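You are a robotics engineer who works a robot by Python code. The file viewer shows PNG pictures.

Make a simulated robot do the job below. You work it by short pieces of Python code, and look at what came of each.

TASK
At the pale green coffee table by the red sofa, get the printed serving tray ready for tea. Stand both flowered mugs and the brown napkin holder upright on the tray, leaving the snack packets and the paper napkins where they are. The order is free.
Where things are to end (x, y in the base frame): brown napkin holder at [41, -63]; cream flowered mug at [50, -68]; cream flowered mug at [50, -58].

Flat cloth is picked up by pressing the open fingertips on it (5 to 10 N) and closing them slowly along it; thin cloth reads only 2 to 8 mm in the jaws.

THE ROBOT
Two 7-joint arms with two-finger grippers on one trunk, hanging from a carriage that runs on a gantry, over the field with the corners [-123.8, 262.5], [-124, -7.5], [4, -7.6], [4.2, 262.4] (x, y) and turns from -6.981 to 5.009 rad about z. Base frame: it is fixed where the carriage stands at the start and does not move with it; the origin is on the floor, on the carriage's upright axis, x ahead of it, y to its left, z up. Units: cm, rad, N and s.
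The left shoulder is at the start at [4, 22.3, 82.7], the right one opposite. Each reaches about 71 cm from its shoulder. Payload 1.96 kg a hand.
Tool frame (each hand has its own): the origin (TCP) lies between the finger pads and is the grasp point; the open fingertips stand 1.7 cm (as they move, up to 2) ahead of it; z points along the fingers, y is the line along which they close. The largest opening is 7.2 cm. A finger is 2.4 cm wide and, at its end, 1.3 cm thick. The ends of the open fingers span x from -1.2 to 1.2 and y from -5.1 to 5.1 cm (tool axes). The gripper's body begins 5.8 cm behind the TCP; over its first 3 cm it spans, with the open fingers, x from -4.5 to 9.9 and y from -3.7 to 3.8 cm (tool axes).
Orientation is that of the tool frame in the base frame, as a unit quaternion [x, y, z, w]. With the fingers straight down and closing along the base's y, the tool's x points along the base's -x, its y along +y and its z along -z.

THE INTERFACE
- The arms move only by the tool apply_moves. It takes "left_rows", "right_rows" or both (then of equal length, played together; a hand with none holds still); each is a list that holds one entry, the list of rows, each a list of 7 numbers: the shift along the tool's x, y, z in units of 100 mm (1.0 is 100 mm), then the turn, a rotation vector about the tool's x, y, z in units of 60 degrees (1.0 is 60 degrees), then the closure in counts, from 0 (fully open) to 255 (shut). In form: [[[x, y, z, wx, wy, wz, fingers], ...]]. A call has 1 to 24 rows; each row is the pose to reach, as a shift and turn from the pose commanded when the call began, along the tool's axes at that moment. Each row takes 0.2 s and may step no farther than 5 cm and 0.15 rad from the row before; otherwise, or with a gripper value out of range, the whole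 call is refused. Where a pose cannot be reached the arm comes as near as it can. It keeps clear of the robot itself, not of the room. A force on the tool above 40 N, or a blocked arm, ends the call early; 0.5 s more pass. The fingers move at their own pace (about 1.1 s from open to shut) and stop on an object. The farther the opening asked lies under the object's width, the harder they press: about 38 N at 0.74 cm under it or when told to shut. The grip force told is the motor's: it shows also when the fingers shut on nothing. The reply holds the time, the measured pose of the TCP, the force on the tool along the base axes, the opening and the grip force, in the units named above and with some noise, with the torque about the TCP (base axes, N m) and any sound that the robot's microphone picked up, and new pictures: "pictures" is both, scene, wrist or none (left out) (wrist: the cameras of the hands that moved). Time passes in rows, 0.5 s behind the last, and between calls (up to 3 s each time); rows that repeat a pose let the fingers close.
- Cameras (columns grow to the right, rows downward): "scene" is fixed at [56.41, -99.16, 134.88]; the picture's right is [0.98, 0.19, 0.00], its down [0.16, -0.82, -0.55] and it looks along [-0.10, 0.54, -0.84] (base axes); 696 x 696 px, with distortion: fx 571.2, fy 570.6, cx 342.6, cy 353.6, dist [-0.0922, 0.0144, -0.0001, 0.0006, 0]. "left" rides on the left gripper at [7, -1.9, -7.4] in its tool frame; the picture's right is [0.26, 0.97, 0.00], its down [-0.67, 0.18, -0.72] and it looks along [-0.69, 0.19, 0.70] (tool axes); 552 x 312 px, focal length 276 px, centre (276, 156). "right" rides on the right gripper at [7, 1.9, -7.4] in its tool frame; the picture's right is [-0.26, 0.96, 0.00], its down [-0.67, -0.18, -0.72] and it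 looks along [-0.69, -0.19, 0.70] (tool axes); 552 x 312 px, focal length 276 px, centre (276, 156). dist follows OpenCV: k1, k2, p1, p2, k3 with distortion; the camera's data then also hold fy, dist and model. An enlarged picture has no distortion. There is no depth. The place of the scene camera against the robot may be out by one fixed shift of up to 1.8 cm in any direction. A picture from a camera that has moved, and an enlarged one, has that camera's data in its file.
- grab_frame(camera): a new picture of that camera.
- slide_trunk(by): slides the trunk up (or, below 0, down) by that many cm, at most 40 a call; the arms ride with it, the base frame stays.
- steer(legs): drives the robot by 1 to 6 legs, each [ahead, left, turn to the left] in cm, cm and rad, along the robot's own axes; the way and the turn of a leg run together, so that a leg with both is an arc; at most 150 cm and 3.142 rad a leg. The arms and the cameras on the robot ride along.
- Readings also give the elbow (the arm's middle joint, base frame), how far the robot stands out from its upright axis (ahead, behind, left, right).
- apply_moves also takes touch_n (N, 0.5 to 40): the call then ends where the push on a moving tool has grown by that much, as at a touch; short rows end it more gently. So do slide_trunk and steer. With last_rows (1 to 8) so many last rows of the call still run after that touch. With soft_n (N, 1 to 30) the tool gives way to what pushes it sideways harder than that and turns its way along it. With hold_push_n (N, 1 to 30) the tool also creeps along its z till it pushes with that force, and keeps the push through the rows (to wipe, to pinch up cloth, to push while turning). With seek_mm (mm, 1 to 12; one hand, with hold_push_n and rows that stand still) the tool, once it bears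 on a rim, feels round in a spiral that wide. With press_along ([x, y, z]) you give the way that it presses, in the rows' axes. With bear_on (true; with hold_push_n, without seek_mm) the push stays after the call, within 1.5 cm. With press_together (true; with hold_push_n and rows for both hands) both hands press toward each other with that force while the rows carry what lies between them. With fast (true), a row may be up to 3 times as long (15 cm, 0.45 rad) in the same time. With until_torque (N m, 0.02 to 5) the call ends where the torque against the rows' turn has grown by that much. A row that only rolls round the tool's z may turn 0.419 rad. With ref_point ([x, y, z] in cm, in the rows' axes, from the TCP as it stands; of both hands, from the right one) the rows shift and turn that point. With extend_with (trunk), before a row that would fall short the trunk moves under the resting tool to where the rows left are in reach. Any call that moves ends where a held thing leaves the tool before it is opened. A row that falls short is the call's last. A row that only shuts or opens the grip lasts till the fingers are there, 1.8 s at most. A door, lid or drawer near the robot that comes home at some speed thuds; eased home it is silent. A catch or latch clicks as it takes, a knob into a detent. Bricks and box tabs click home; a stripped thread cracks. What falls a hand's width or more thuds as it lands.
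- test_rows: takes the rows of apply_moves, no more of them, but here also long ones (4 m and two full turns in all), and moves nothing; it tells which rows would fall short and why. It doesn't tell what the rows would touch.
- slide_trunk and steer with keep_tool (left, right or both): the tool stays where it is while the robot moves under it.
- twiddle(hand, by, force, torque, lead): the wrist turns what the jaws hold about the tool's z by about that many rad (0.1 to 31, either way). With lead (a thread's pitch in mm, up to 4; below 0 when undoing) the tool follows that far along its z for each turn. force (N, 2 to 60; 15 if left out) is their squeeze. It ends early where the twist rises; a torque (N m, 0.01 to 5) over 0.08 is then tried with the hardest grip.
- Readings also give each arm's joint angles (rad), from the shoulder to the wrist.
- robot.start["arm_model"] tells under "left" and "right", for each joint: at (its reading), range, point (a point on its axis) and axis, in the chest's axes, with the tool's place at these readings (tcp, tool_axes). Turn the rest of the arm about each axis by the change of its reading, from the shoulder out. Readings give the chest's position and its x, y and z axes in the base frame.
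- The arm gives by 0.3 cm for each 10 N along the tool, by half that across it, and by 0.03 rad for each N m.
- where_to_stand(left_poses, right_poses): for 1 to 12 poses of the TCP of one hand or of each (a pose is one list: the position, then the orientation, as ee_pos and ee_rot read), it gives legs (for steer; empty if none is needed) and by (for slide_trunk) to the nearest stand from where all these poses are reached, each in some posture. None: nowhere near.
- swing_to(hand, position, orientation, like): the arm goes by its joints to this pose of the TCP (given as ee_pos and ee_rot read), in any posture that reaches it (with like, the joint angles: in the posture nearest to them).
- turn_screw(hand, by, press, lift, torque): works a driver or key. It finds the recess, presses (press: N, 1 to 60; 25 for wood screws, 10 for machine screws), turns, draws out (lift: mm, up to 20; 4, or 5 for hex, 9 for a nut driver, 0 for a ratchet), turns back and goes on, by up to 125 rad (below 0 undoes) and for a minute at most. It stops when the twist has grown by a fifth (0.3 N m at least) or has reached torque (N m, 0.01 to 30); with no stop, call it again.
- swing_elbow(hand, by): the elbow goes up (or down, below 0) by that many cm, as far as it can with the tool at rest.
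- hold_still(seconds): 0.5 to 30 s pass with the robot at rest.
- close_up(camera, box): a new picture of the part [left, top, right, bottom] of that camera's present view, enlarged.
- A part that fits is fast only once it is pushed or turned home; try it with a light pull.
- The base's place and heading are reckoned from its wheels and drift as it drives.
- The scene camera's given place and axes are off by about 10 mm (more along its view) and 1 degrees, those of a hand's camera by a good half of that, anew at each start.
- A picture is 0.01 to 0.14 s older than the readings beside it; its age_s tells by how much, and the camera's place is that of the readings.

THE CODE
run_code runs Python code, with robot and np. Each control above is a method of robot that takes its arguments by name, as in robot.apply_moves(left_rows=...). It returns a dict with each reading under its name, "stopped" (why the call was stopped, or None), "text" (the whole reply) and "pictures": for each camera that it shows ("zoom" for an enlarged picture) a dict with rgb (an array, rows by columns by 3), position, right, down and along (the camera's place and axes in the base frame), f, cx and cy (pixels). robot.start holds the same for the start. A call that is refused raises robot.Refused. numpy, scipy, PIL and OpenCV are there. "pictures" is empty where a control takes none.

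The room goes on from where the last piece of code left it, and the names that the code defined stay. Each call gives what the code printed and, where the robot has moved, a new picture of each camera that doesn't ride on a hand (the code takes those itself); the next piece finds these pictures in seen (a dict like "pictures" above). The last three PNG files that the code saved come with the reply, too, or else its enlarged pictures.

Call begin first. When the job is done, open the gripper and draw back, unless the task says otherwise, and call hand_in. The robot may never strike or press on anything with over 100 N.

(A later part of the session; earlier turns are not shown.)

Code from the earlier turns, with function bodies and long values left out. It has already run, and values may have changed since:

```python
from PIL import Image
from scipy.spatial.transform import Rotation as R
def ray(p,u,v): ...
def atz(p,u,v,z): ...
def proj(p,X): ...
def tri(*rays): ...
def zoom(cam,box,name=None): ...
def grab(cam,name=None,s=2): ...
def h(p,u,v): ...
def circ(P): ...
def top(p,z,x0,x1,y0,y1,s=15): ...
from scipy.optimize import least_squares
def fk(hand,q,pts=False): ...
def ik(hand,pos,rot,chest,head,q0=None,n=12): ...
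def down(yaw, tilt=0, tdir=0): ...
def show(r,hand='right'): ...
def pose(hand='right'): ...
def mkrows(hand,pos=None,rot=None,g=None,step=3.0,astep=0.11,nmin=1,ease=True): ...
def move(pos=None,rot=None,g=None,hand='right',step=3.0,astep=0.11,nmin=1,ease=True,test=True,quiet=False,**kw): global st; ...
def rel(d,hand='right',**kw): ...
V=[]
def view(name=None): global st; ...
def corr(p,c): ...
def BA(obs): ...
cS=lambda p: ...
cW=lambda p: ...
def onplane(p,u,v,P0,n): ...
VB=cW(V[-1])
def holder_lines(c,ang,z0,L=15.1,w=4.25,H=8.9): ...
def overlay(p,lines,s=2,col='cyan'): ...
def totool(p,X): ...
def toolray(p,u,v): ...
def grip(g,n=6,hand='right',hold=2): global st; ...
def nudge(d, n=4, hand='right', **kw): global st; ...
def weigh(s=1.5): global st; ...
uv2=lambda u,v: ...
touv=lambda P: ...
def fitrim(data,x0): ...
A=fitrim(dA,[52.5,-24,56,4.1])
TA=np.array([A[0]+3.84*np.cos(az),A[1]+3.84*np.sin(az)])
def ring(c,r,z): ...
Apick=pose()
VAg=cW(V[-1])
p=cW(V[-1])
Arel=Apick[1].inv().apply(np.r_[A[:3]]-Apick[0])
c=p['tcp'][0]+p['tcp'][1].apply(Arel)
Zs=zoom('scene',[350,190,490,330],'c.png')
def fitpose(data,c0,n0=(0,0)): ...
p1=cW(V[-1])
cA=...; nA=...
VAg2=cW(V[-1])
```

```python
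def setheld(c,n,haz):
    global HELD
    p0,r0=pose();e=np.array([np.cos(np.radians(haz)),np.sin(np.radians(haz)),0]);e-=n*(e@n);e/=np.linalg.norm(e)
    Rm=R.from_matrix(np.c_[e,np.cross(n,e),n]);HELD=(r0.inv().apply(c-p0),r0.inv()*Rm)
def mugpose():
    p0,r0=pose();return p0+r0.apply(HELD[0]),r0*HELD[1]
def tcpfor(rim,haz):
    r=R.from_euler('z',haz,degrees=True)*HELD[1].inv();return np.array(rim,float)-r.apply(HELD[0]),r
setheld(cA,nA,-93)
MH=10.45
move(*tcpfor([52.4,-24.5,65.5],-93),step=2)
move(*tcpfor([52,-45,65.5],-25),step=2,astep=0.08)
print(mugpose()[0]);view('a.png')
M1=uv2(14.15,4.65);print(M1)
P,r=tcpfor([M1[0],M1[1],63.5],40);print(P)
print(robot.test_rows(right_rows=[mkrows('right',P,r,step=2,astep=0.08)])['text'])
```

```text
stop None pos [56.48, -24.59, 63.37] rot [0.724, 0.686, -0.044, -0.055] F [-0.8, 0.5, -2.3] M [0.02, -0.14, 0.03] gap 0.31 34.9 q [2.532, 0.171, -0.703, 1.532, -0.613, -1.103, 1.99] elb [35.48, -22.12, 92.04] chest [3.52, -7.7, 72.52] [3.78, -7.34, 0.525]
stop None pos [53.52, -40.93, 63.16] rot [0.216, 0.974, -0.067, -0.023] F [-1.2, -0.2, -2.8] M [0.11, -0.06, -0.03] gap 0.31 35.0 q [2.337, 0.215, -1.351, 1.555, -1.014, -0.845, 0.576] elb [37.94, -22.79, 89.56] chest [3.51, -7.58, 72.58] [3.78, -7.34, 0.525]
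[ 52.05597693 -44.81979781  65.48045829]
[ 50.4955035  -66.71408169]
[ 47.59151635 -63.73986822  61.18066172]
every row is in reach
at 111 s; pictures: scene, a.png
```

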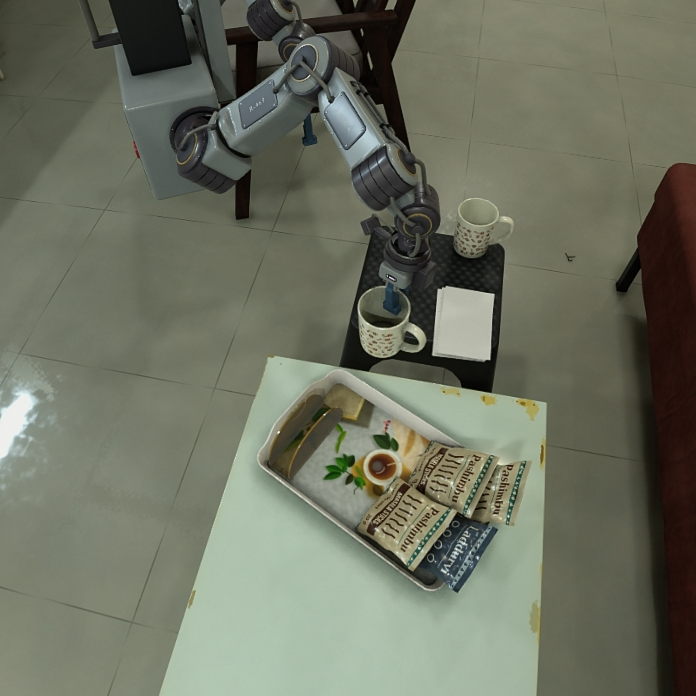

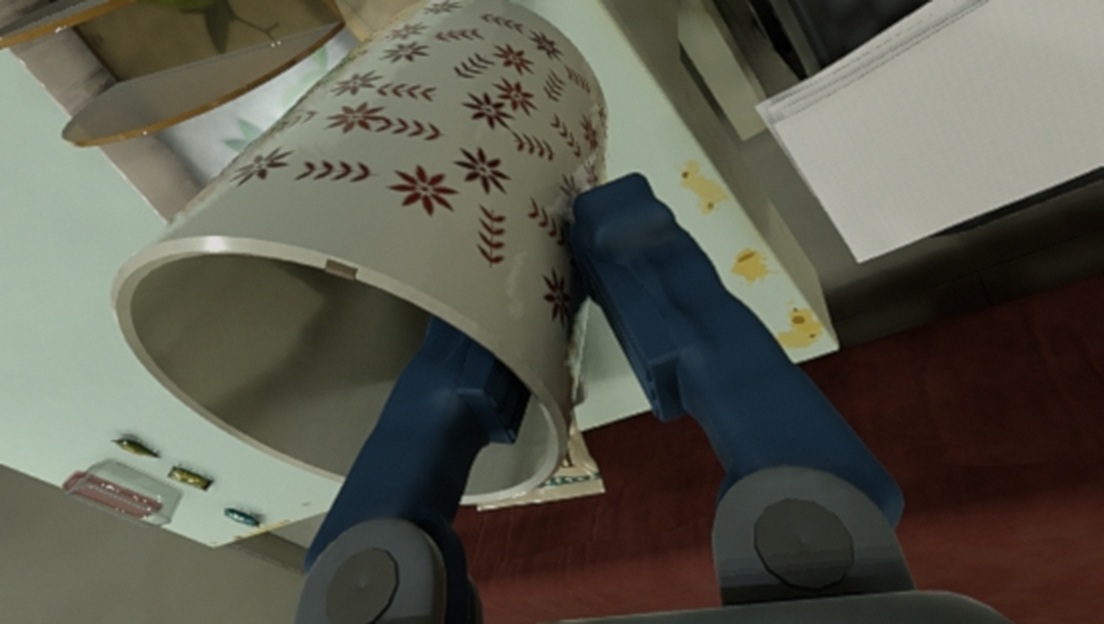

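```python
move(P,r,step=2,astep=0.08)
view('a.png');Zs=zoom('scene',[260,380,420,540],'c.png');print(mugpose()[0])
```

```text
stop None pos [47.63, -63.7, 61.3] rot [-0.342, 0.937, -0.071, 0.016] F [0.2, 0.9, -2.5] M [0.05, 0.08, -0.03] gap 0.31 34.5 q [2.564, 0.946, -1.799, 0.922, -1.211, -0.719, -0.742] elb [35.18, -41.5, 83.83] chest [3.51, -7.55, 72.58] [3.78, -7.34, 0.525]
[ 50.40133751 -66.66962432  63.56092205]
at 117 s; pictures: scene, a.png, c.png
```

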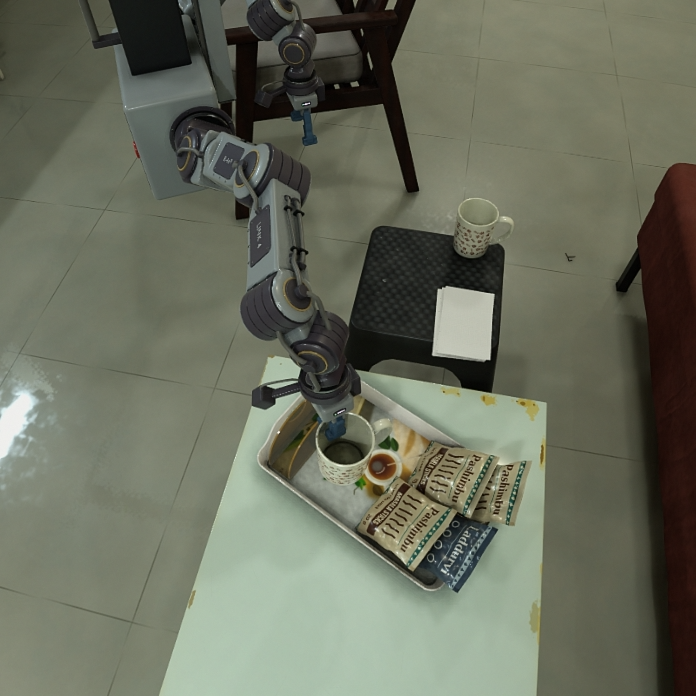

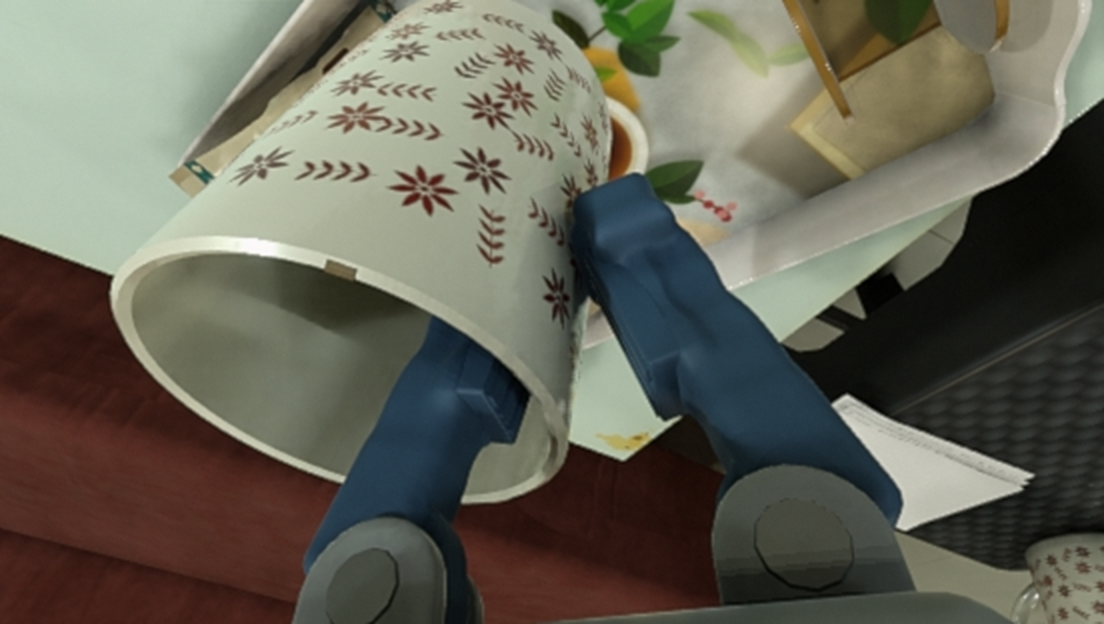

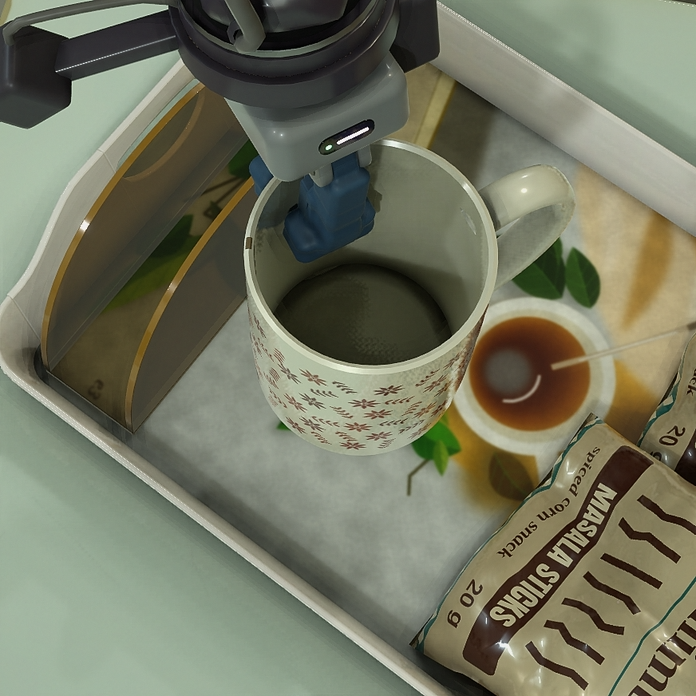

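```python
p1=cW(V[-1])
wp=[(111,298),(140,253),(215,236),(345,256),(460,314),(540,378),(568,440),(545,482),(490,502),(330,481),(220,437),(138,363)]
cA,nA=fitpose([(p1,2,wp),(cS(Zs),1,[(244,250),(262,194),(385,140),(450,163),(498,250),(470,331),(375,374),(280,335)])],mugpose()[0])
cA2,nA2=fitpose([(p1,2,wp)],mugpose()[0])
hp=atz(cS(Zs),540,182,cA[2]-1.0);haz=np.degrees(np.arctan2(*(hp-cA)[1::-1]));print('handle',haz)
setheld(cA,nA,haz)
move(*tcpfor([M1[0],M1[1],59.5],40),step=1.5)
move(*tcpfor([M1[0],M1[1],54.8],40),step=1.2,touch_n=2.5)
print(mugpose()[0],touv(mugpose()[0]))
view('a.png');Zs=zoom('scene',[260,380,420,540])
c=mugpose()[0]
overlay(cS(Zs),[ring(c,4.1,c[2]),ring(c,3.6,42.35)],s=1).save('c.png')
```

```text
rim [ 50.08 -66.68  63.34] axis [ 0.046 -0.013  0.999] tilt 2.7 rms 0.087
rim [ 50.29 -66.67  63.23] axis [ 0.033 -0.016  0.999] tilt 2.1 rms 0.067
handle 40.036177468233014
stop None pos [48.07, -64.0, 57.26] rot [-0.34, 0.936, -0.081, 0.037] F [0.0, -0.1, -2.7] M [0.04, 0.06, 0.01] gap 0.31 35.6 q [2.416, 0.974, -1.716, 1.007, -1.15, -0.55, -0.803] elb [36.61, -40.88, 81.88] chest [3.51, -7.56, 72.58] [3.78, -7.34, 0.525]
stop None pos [48.09, -63.72, 52.52] rot [-0.342, 0.935, -0.084, 0.04] F [-0.5, -0.1, -1.9] M [0.13, 0.06, 0.01] gap 0.31 35.7 q [2.253, 0.998, -1.571, 1.08, -1.065, -0.435, -0.86] elb [37.45, -40.61, 80.04] chest [3.5, -7.55, 72.58] [3.78, -7.34, 0.525]
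[ 50.57519259 -66.65544574  54.79397286] [14.2   4.74]
at 121 s; pictures: scene, a.png, c.png
```

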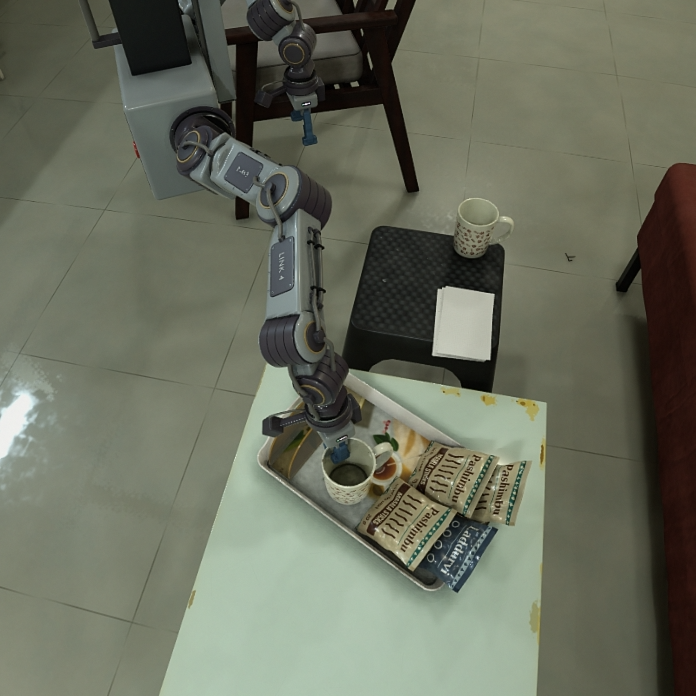

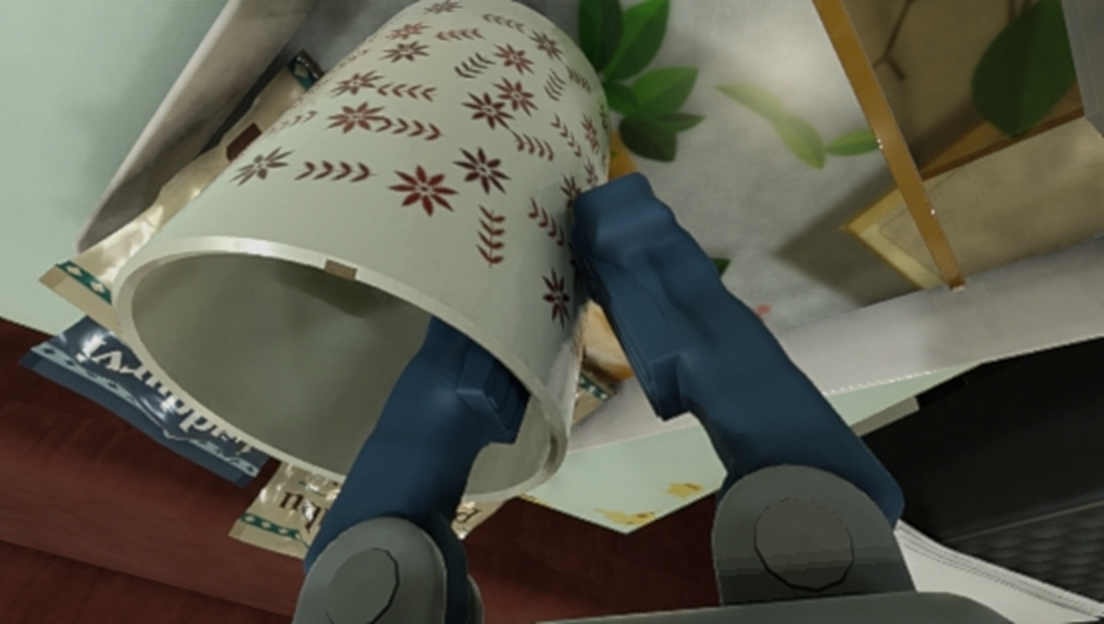

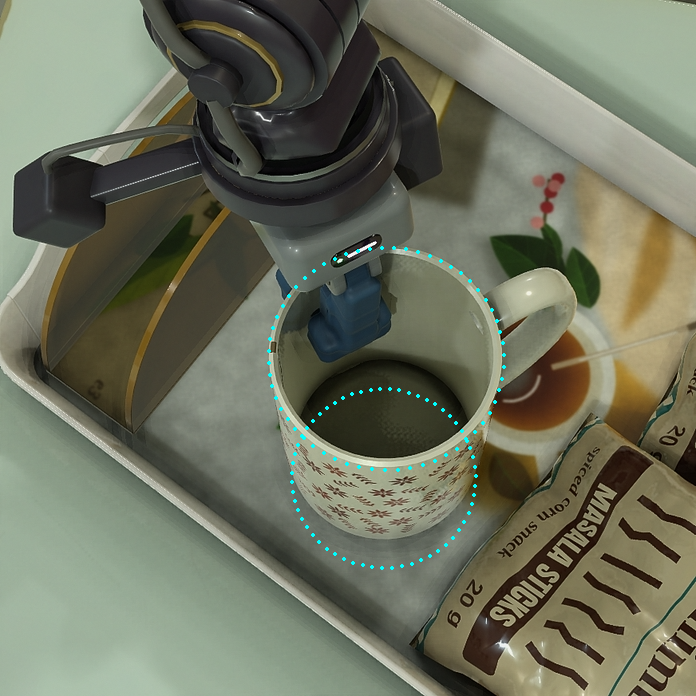

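```python
M1=uv2(14.15,4.5)
move(*tcpfor([M1[0],M1[1],53.7],40),step=0.5,touch_n=2.5)
weigh(1)
nudge([0,0,-1.6],20,touch_n=2.5)
weigh(1.5);print(mugpose()[0],touv(mugpose()[0]))
view('a.png');Zs=zoom('scene',[260,380,420,540])
c=mugpose()[0]
overlay(cS(Zs),[ring(c,4.1,c[2]),ring(c,3.6,42.35)],s=1).save('c.png')
```

```text
stop None pos [48.02, -63.67, 51.41] rot [-0.34, 0.936, -0.085, 0.04] F [0.3, 0.0, -3.3] M [0.08, 0.06, 0.03] gap 0.31 35.0 q [2.224, 1.016, -1.536, 1.08, -1.044, -0.419, -0.873] elb [37.69, -40.6, 79.47] chest [3.5, -7.56, 72.58] [3.78, -7.34, 0.525]
mean F [0.3, 0.4, -2.7] M [0.09, 0.07, -0.01] pos [48.01, -63.68, 51.4] gap 0.31
stop stopped in row 17 (right hand): the force on the tool changed by as much as was asked; the commanded pose now lies on the row's line, as far along as the tool got pos [47.95, -63.74, 50.27] rot [-0.34, 0.936, -0.085, 0.041] F [0.0, 0.0, -2.2] M [0.0, 0.09, -0.03] gap 0.31 35.3 q [2.189, 1.03, -1.491, 1.08, -1.018, -0.403, -0.883] elb [37.74, -41.17, 78.54] chest [3.5, -7.56, 72.58] [3.78, -7.34, 0.525]
mean F [0.0, 0.4, -2.9] M [0.05, 0.1, 0.03] pos [48.05, -63.89, 50.19] gap 0.31
[ 50.5160465  -66.83422296  52.47344964] [14.22  4.55]
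at 129 s; pictures: scene, a.png, c.png
```

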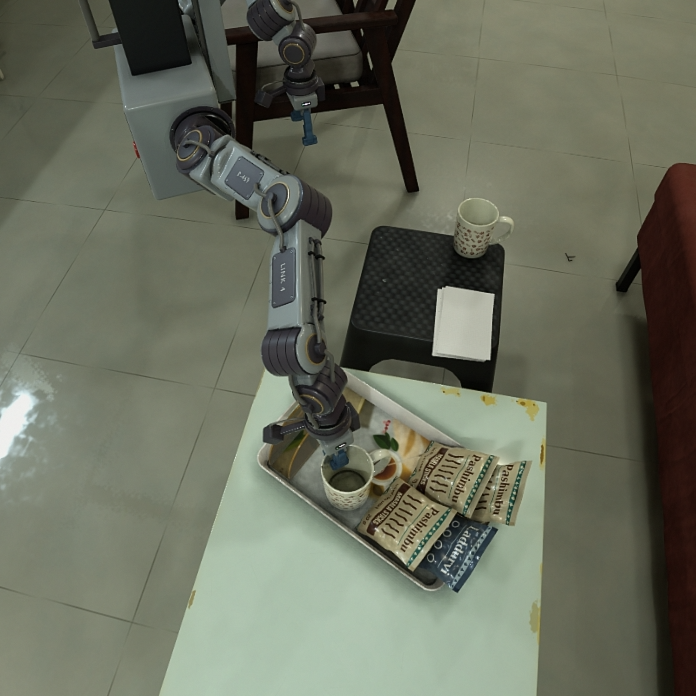

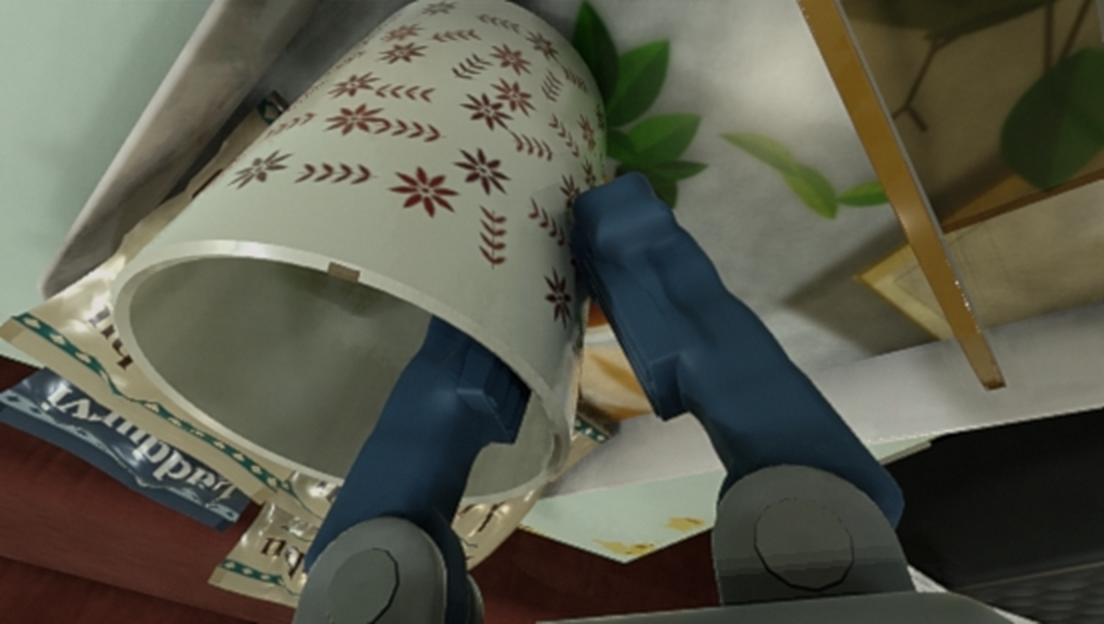

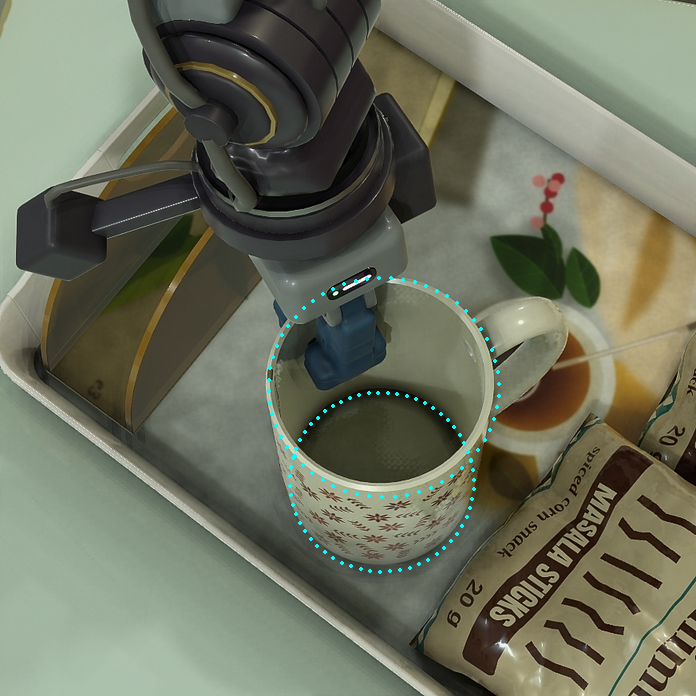

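```python
for i in range(4):
    nudge([0,0,-0.1],2)
    F=weigh(1.0)
    if F[2]>-1.0:break
view('a.png')
```

```text
stop None pos [48.06, -63.91, 50.17] rot [-0.341, 0.935, -0.085, 0.04] F [0.0, -0.6, -1.4] M [0.05, 0.09, -0.01] gap 0.31 35.0 q [2.192, 1.035, -1.491, 1.073, -1.018, -0.407, -0.883] elb [37.69, -40.98, 78.73] chest [3.51, -7.55, 72.59] [3.78, -7.34, 0.525]
mean F [-0.2, 0.9, 1.0] M [0.06, 0.06, -0.01] pos [48.06, -63.93, 50.17] gap 0.31
at 131 s; pictures: scene, a.png
```

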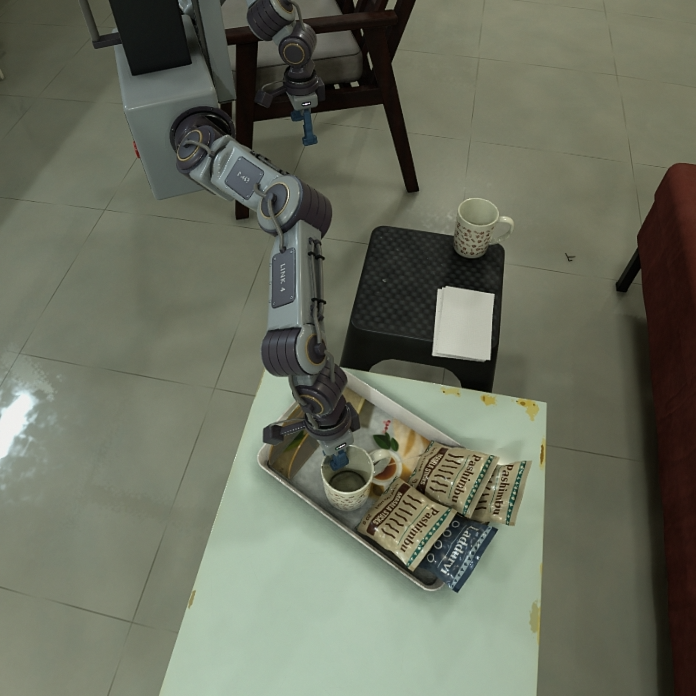

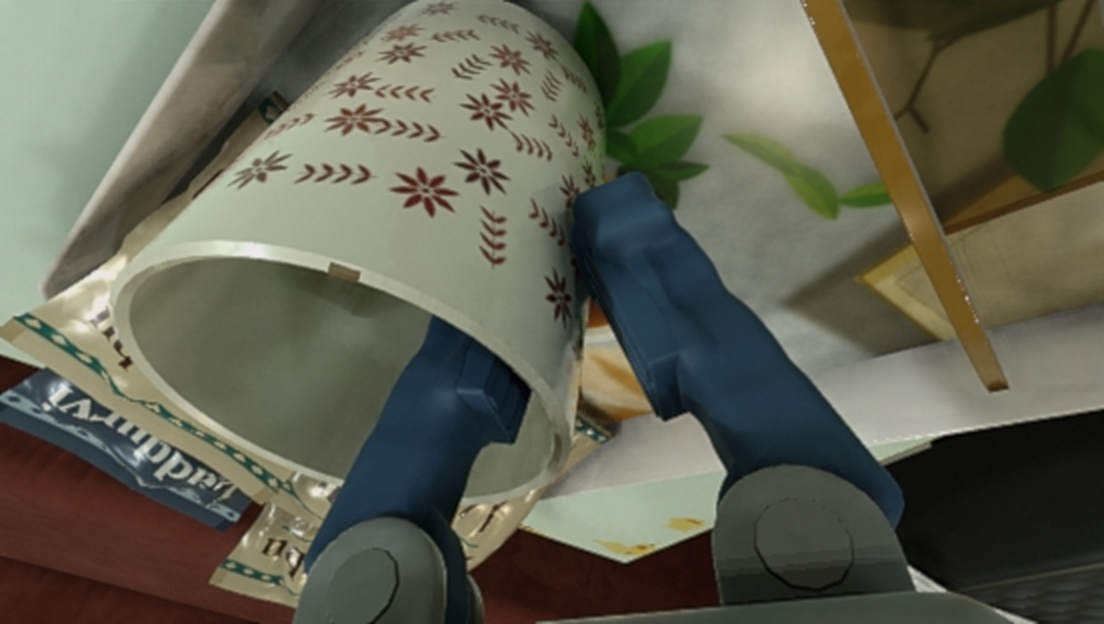

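```python
grip(165,8)
rel([0,0,5.5],step=1.2,touch_n=3)
rel([-2,4,9],step=3)
Zs=zoom('scene',[260,380,420,540],'c.png')
move([58,-12,66],down(-2),step=3.5);view('a.png');VB2=cW(V[-1])
Zb=zoom('scene',[430,175,530,275],'b.png')
```

```text
stop None pos [48.05, -63.94, 50.14] rot [-0.339, 0.936, -0.084, 0.04] F [-0.6, 0.1, 0.3] M [0.0, -0.02, 0.02] gap 2.63 0.1 q [2.19, 1.035, -1.491, 1.075, -1.016, -0.407, -0.883] elb [37.84, -41.07, 78.46] chest [3.53, -7.58, 72.58] [3.78, -7.34, 0.525]
stop None pos [48.0, -63.83, 55.71] rot [-0.34, 0.936, -0.084, 0.04] F [0.3, 0.2, -0.1] M [0.02, 0.01, -0.03] gap 2.63 0.0 q [2.349, 0.972, -1.674, 1.054, -1.124, -0.49, -0.833] elb [36.85, -40.69, 81.5] chest [3.53, -7.58, 72.58] [3.78, -7.34, 0.525]
stop None pos [45.99, -59.83, 64.42] rot [-0.34, 0.936, -0.084, 0.04] F [0.4, -0.6, -1.1] M [-0.01, 0.02, 0.02] gap 2.63 0.0 q [2.513, 0.681, -1.85, 1.33, -1.196, -0.606, -0.904] elb [36.15, -35.81, 87.94] chest [3.53, -7.58, 72.54] [3.78, -7.34, 0.525]
stop None pos [58.23, -12.02, 65.93] rot [0.019, 1.0, -0.004, -0.001] F [-0.2, -0.8, -0.2] M [-0.01, 0.02, -0.01] gap 2.63 0.1 q [2.386, -0.079, -0.721, 1.286, -1.091, -0.986, 1.042] elb [34.44, -15.24, 90.21] chest [3.53, -7.58, 72.54] [3.78, -7.34, 0.525]
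at 144 s; pictures: scene, c.png, a.png, b.png
```

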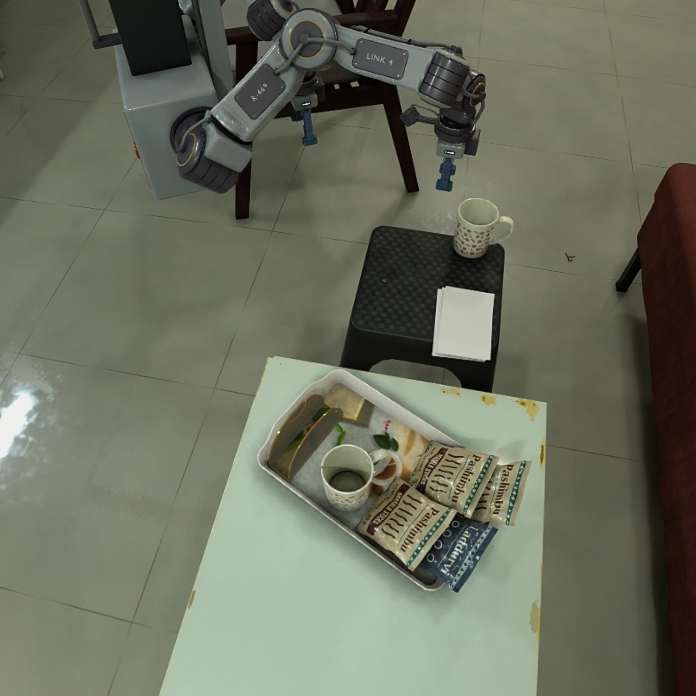

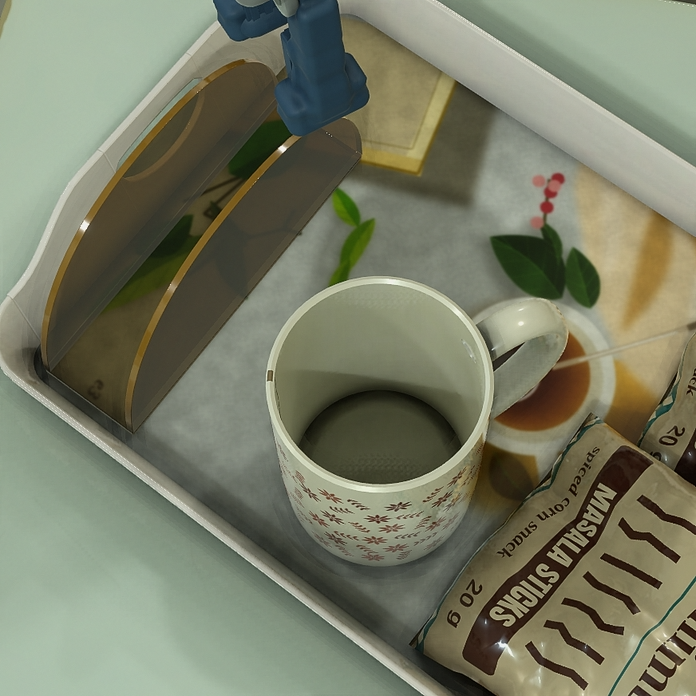

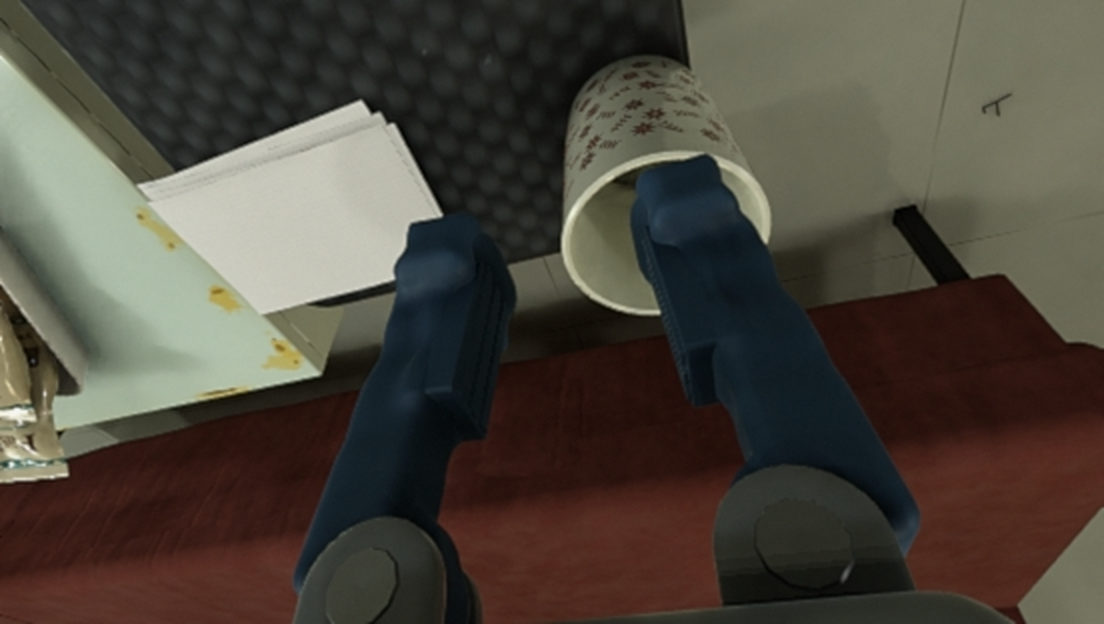

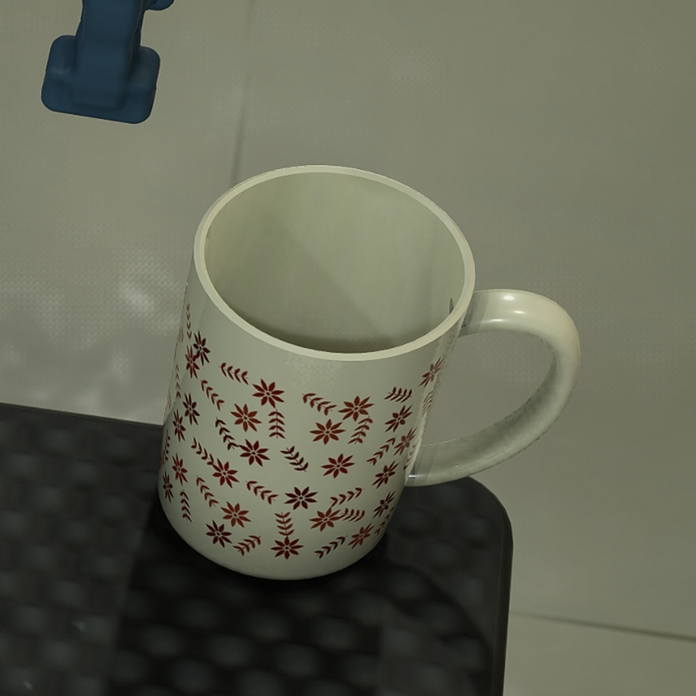

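```python
print('mug1',circ([atz(cS(Zs),u,v,52.6) for u,v in [(266,375),(295,312),(380,276),(460,306),(494,385),(465,458),(378,492),(295,456)]]))
dB=[(VB2,2,[(561,245),(590,186),(660,152),(740,166),(771,215),(585,292),(650,315)]),
(VB,2,[(515,210),(610,130),(706,203),(610,287),(545,152),(680,150),(545,266),(680,258)]),
(cS(Zb),1,[(194,250),(235,185),(325,164),(425,194),(475,275),(440,335),(345,361),(240,327)])]
B=fitrim(dB,[65.7,-10,56,4.1])
az=np.radians(88);TB=np.array([B[0]+3.92*np.cos(az),B[1]+3.92*np.sin(az)]);print(TB)
move([TB[0],TB[1],60],down(-2),g=170)
view();overlay(cW(V[-1]),[ring(B,4.1,B[2])]).save('a.png');Zs=zoom('scene',[410,140,550,280],'c.png')
```

```text
mug1 (array([ 50.38, -66.78]), np.float64(8.12))
[ 65.55 -10.23  56.11   4.08] [-0.01 -0.04 -0.    0.03  0.04 -0.07  0.    0.1  -0.15 -0.07  0.2   0.07
 -0.16  0.03  0.08  0.13  0.04 -0.05 -0.09 -0.16 -0.11  0.06  0.16]
[65.68343077 -6.31345601]
stop None pos [65.71, -6.25, 60.24] rot [0.019, 1.0, 0.001, -0.002] F [-0.1, 0.1, 0.1] M [0.02, 0.03, -0.03] gap 2.4 0.1 q [1.963, 0.183, -0.229, 0.562, -0.719, -1.349, 1.012] elb [42.28, -17.16, 79.47] chest [3.53, -7.59, 72.54] [3.78, -7.34, 0.525]
at 146 s; pictures: scene, a.png, c.png
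```

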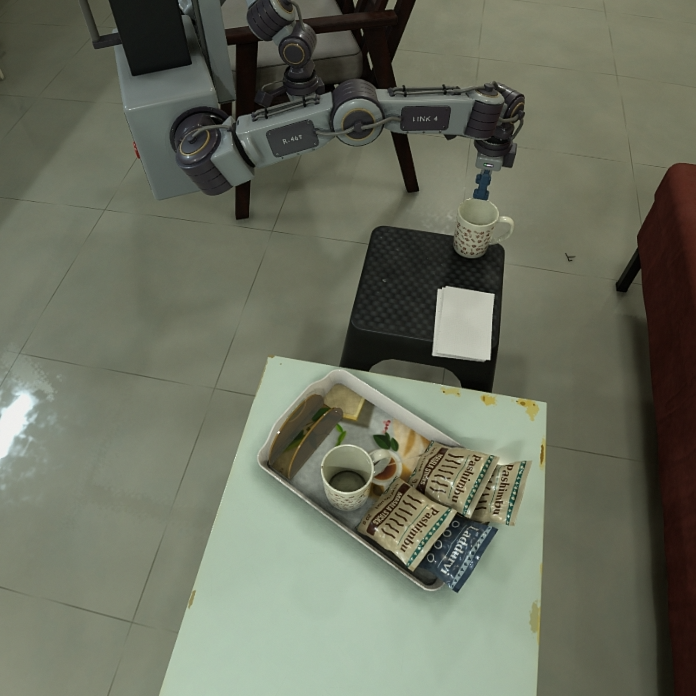

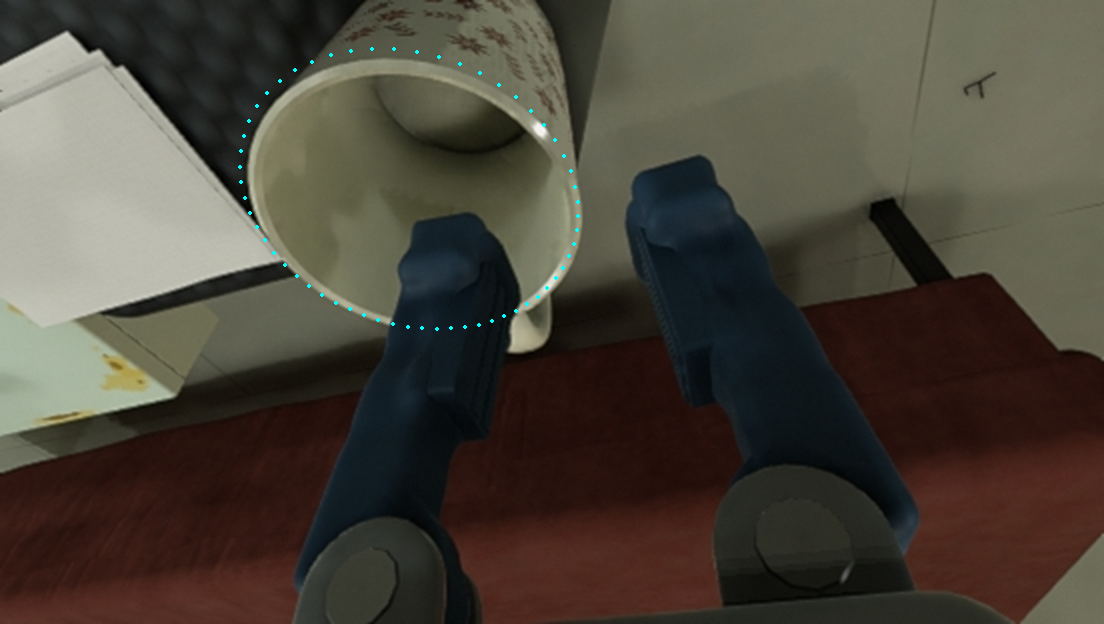

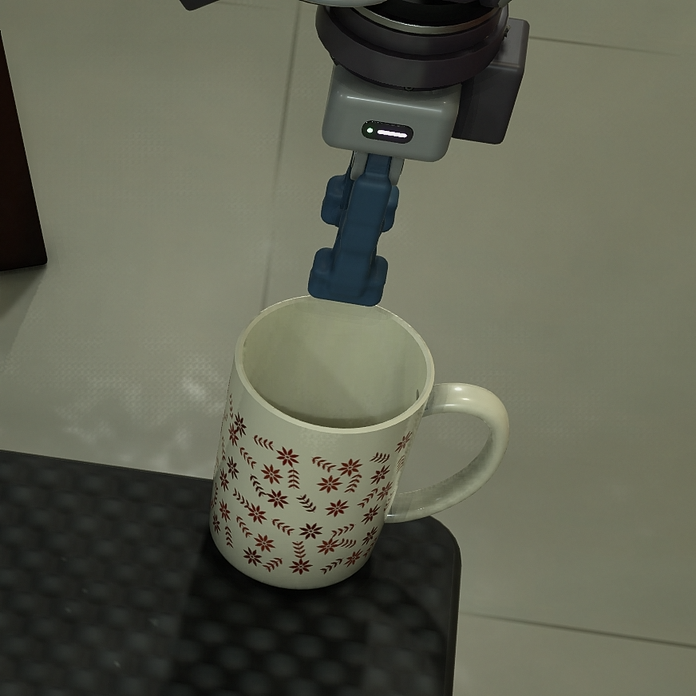

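```python
p=cW(V[-1])
cb,db=circ([atz(p,u/2,v/2,55.85) for u,v in [(247,175),(285,90),(380,58),(480,80),(555,137),(582,215),(555,287),(380,323),(290,268)]]);print(cb,db)
B[:2]=cb;B[2]=55.85
TB=np.array([B[0]+3.92*np.cos(az),B[1]+3.92*np.sin(az)]);print(TB)
move([TB[0],TB[1],53.6],down(-2),touch_n=3,step=1.3)
view();overlay(cW(V[-1]),[ring(B,4.1,B[2])]).save('a.png');Zs=zoom('scene',[410,140,550,280],'c.png')
print(totool(V[-1],B[:3]))
```

```text
[ 65.89 -10.31] 8.38
[66.02680603 -6.39238796]
stop None pos [66.06, -6.42, 53.65] rot [0.014, 1.0, 0.002, 0.001] F [-0.3, 0.8, -1.2] M [0.04, 0.0, -0.03] gap 2.4 0.1 q [1.841, 0.161, -0.323, 0.572, -0.752, -1.169, 1.023] elb [42.47, -16.68, 76.69] chest [3.57, -7.53, 72.42] [3.78, -7.34, 0.525]
[ 0.05208749 -3.89431716 -2.20603281]
at 150 s; pictures: scene, a.png, c.png
```

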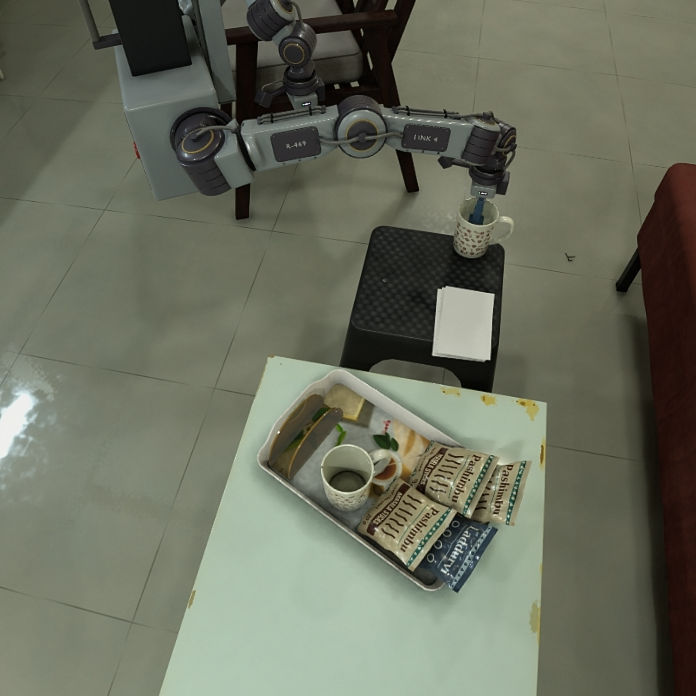

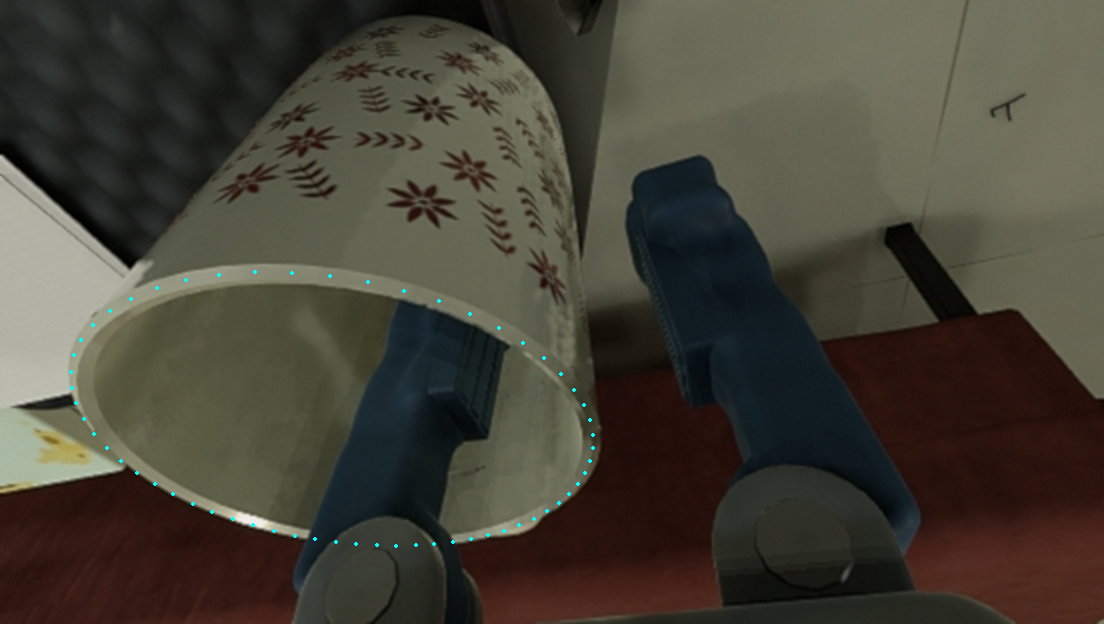

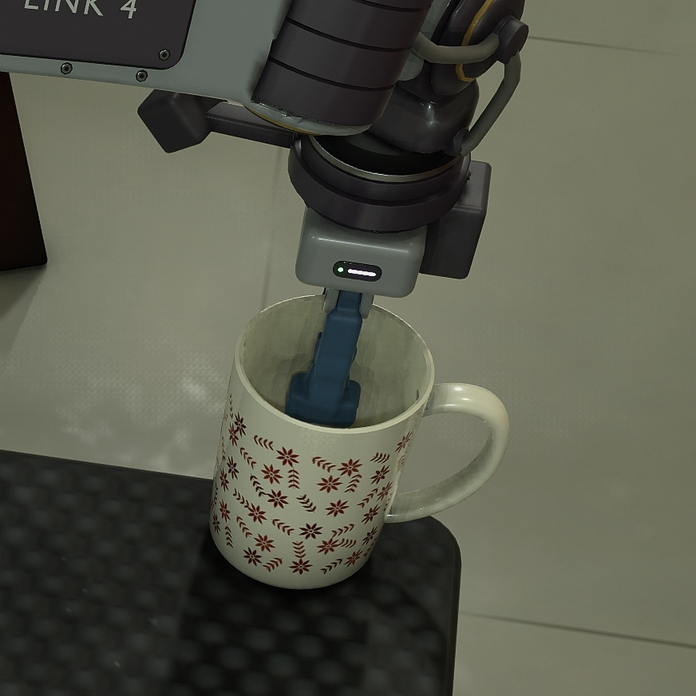

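```python
grip(255,8)
weigh(1)
nudge([0,0,3.5],8)
weigh()
view('a.png');Zs=zoom('scene',[410,140,550,280],'c.png')
```

```text
stop None pos [66.08, -6.42, 53.64] rot [0.013, 1.0, 0.002, 0.002] F [0.3, 0.2, -0.2] M [-0.01, -0.03, 0.01] gap 0.38 11.5 q [1.841, 0.159, -0.323, 0.572, -0.752, -1.168, 1.021] elb [42.79, -16.33, 76.73] chest [3.58, -7.53, 72.42] [3.78, -7.34, 0.525]
mean F [0.7, -0.4, 0.2] M [0.02, -0.05, 0.02] pos [66.07, -6.42, 53.64] gap 0.38
stop None pos [66.0, -6.38, 56.94] rot [0.014, 1.0, 0.003, 0.001] F [0.3, -0.9, -2.4] M [0.09, 0.03, 0.01] gap 0.41 11.8 q [1.883, 0.183, -0.281, 0.531, -0.784, -1.264, 1.051] elb [42.8, -17.13, 78.07] chest [3.6, -7.47, 72.56] [3.78, -7.34, 0.525]
mean F [-0.9, 0.1, -2.4] M [0.07, 0.02, 0.02] pos [66.01, -6.37, 56.95] gap 0.41
at 162 s; pictures: scene, a.png, c.png
```

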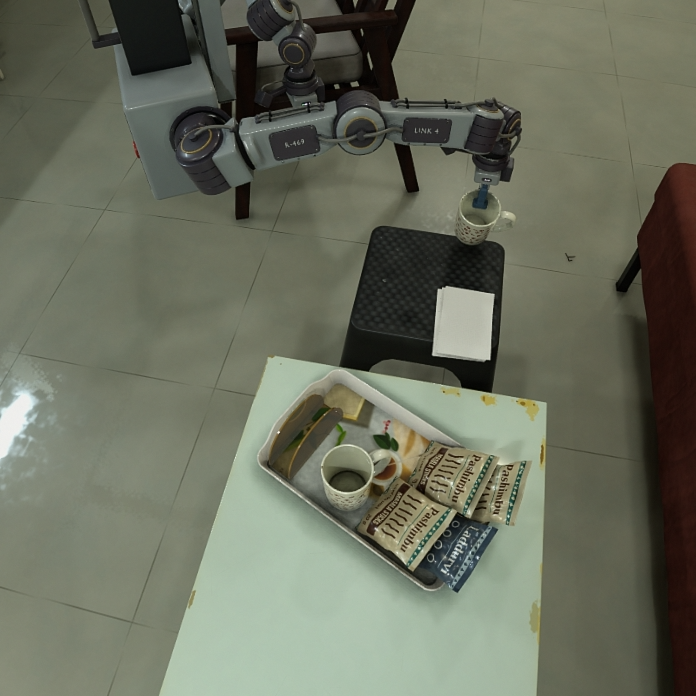

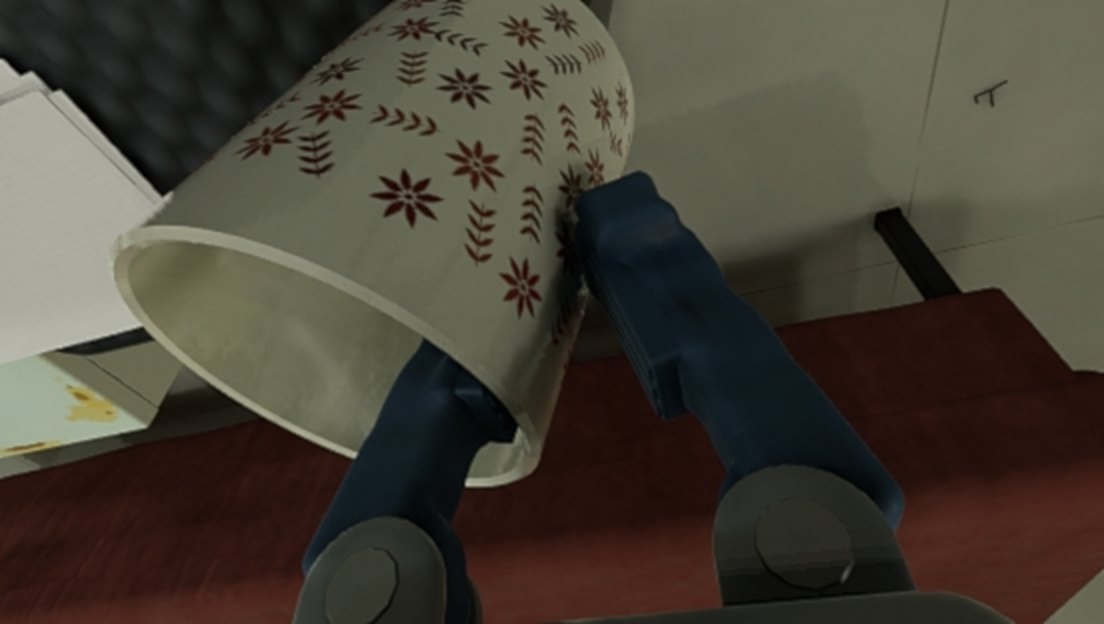

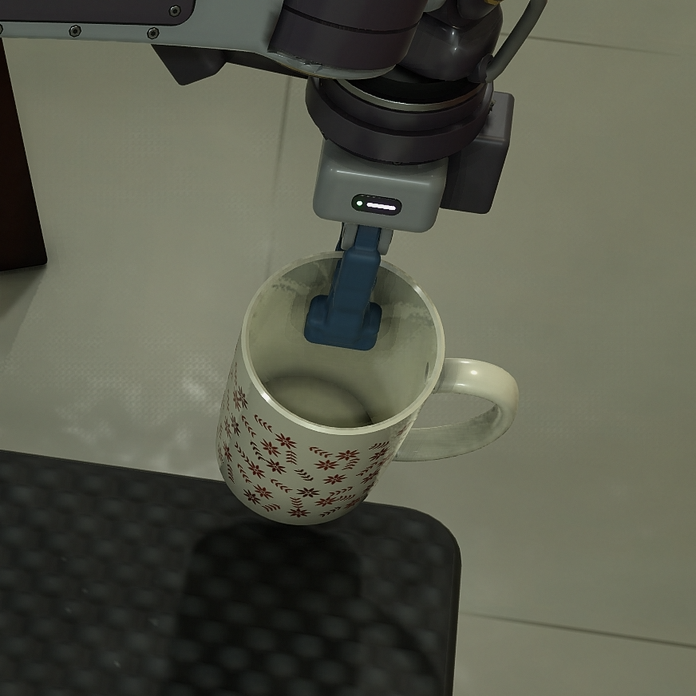

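```python
p1=cW(V[-1])
cB,nB=fitpose([(p1,2,[(111,262),(125,233),(175,226),(280,250),(400,307),(490,385),(537,450),(520,481),(480,488),(340,454),(230,396),(140,325)]),
(cS(Zs),1,[(241,335),(262,284),(320,254),(405,266),(445,345),(420,406),(338,435),(265,397)])],np.array([66,-10.7,58]),(0,-0.3))
setheld(cB,nB,-2)
print('lowest',(cB-10.3*nB)[2]-3.6*np.hypot(nB[0],nB[1]))
rel([-9,-9.5,0],step=1.0)
weigh(1);view('a.png');Zs=zoom('scene',[360,180,500,320],'c.png');print(mugpose()[0])
```

```text
rim [ 65.58 -11.25  58.15] axis [ 0.026 -0.343  0.939] tilt 20.1 rms 0.102
lowest 47.23906232448264
stop None pos [56.99, -15.87, 57.07] rot [0.015, 1.0, 0.0, 0.0] F [0.1, -0.1, -3.3] M [0.08, -0.02, -0.01] gap 0.41 11.7 q [2.155, -0.206, -0.981, 1.531, -1.138, -0.588, 0.838] elb [36.17, -10.55, 85.68] chest [3.6, -7.47, 72.6] [3.78, -7.34, 0.525]
mean F [-0.6, 0.2, -2.9] M [0.08, -0.03, 0.0] pos [56.99, -15.89, 57.07] gap 0.41
[ 56.55205041 -20.75488237  58.30852338]
at 167 s; pictures: scene, a.png, c.png
```

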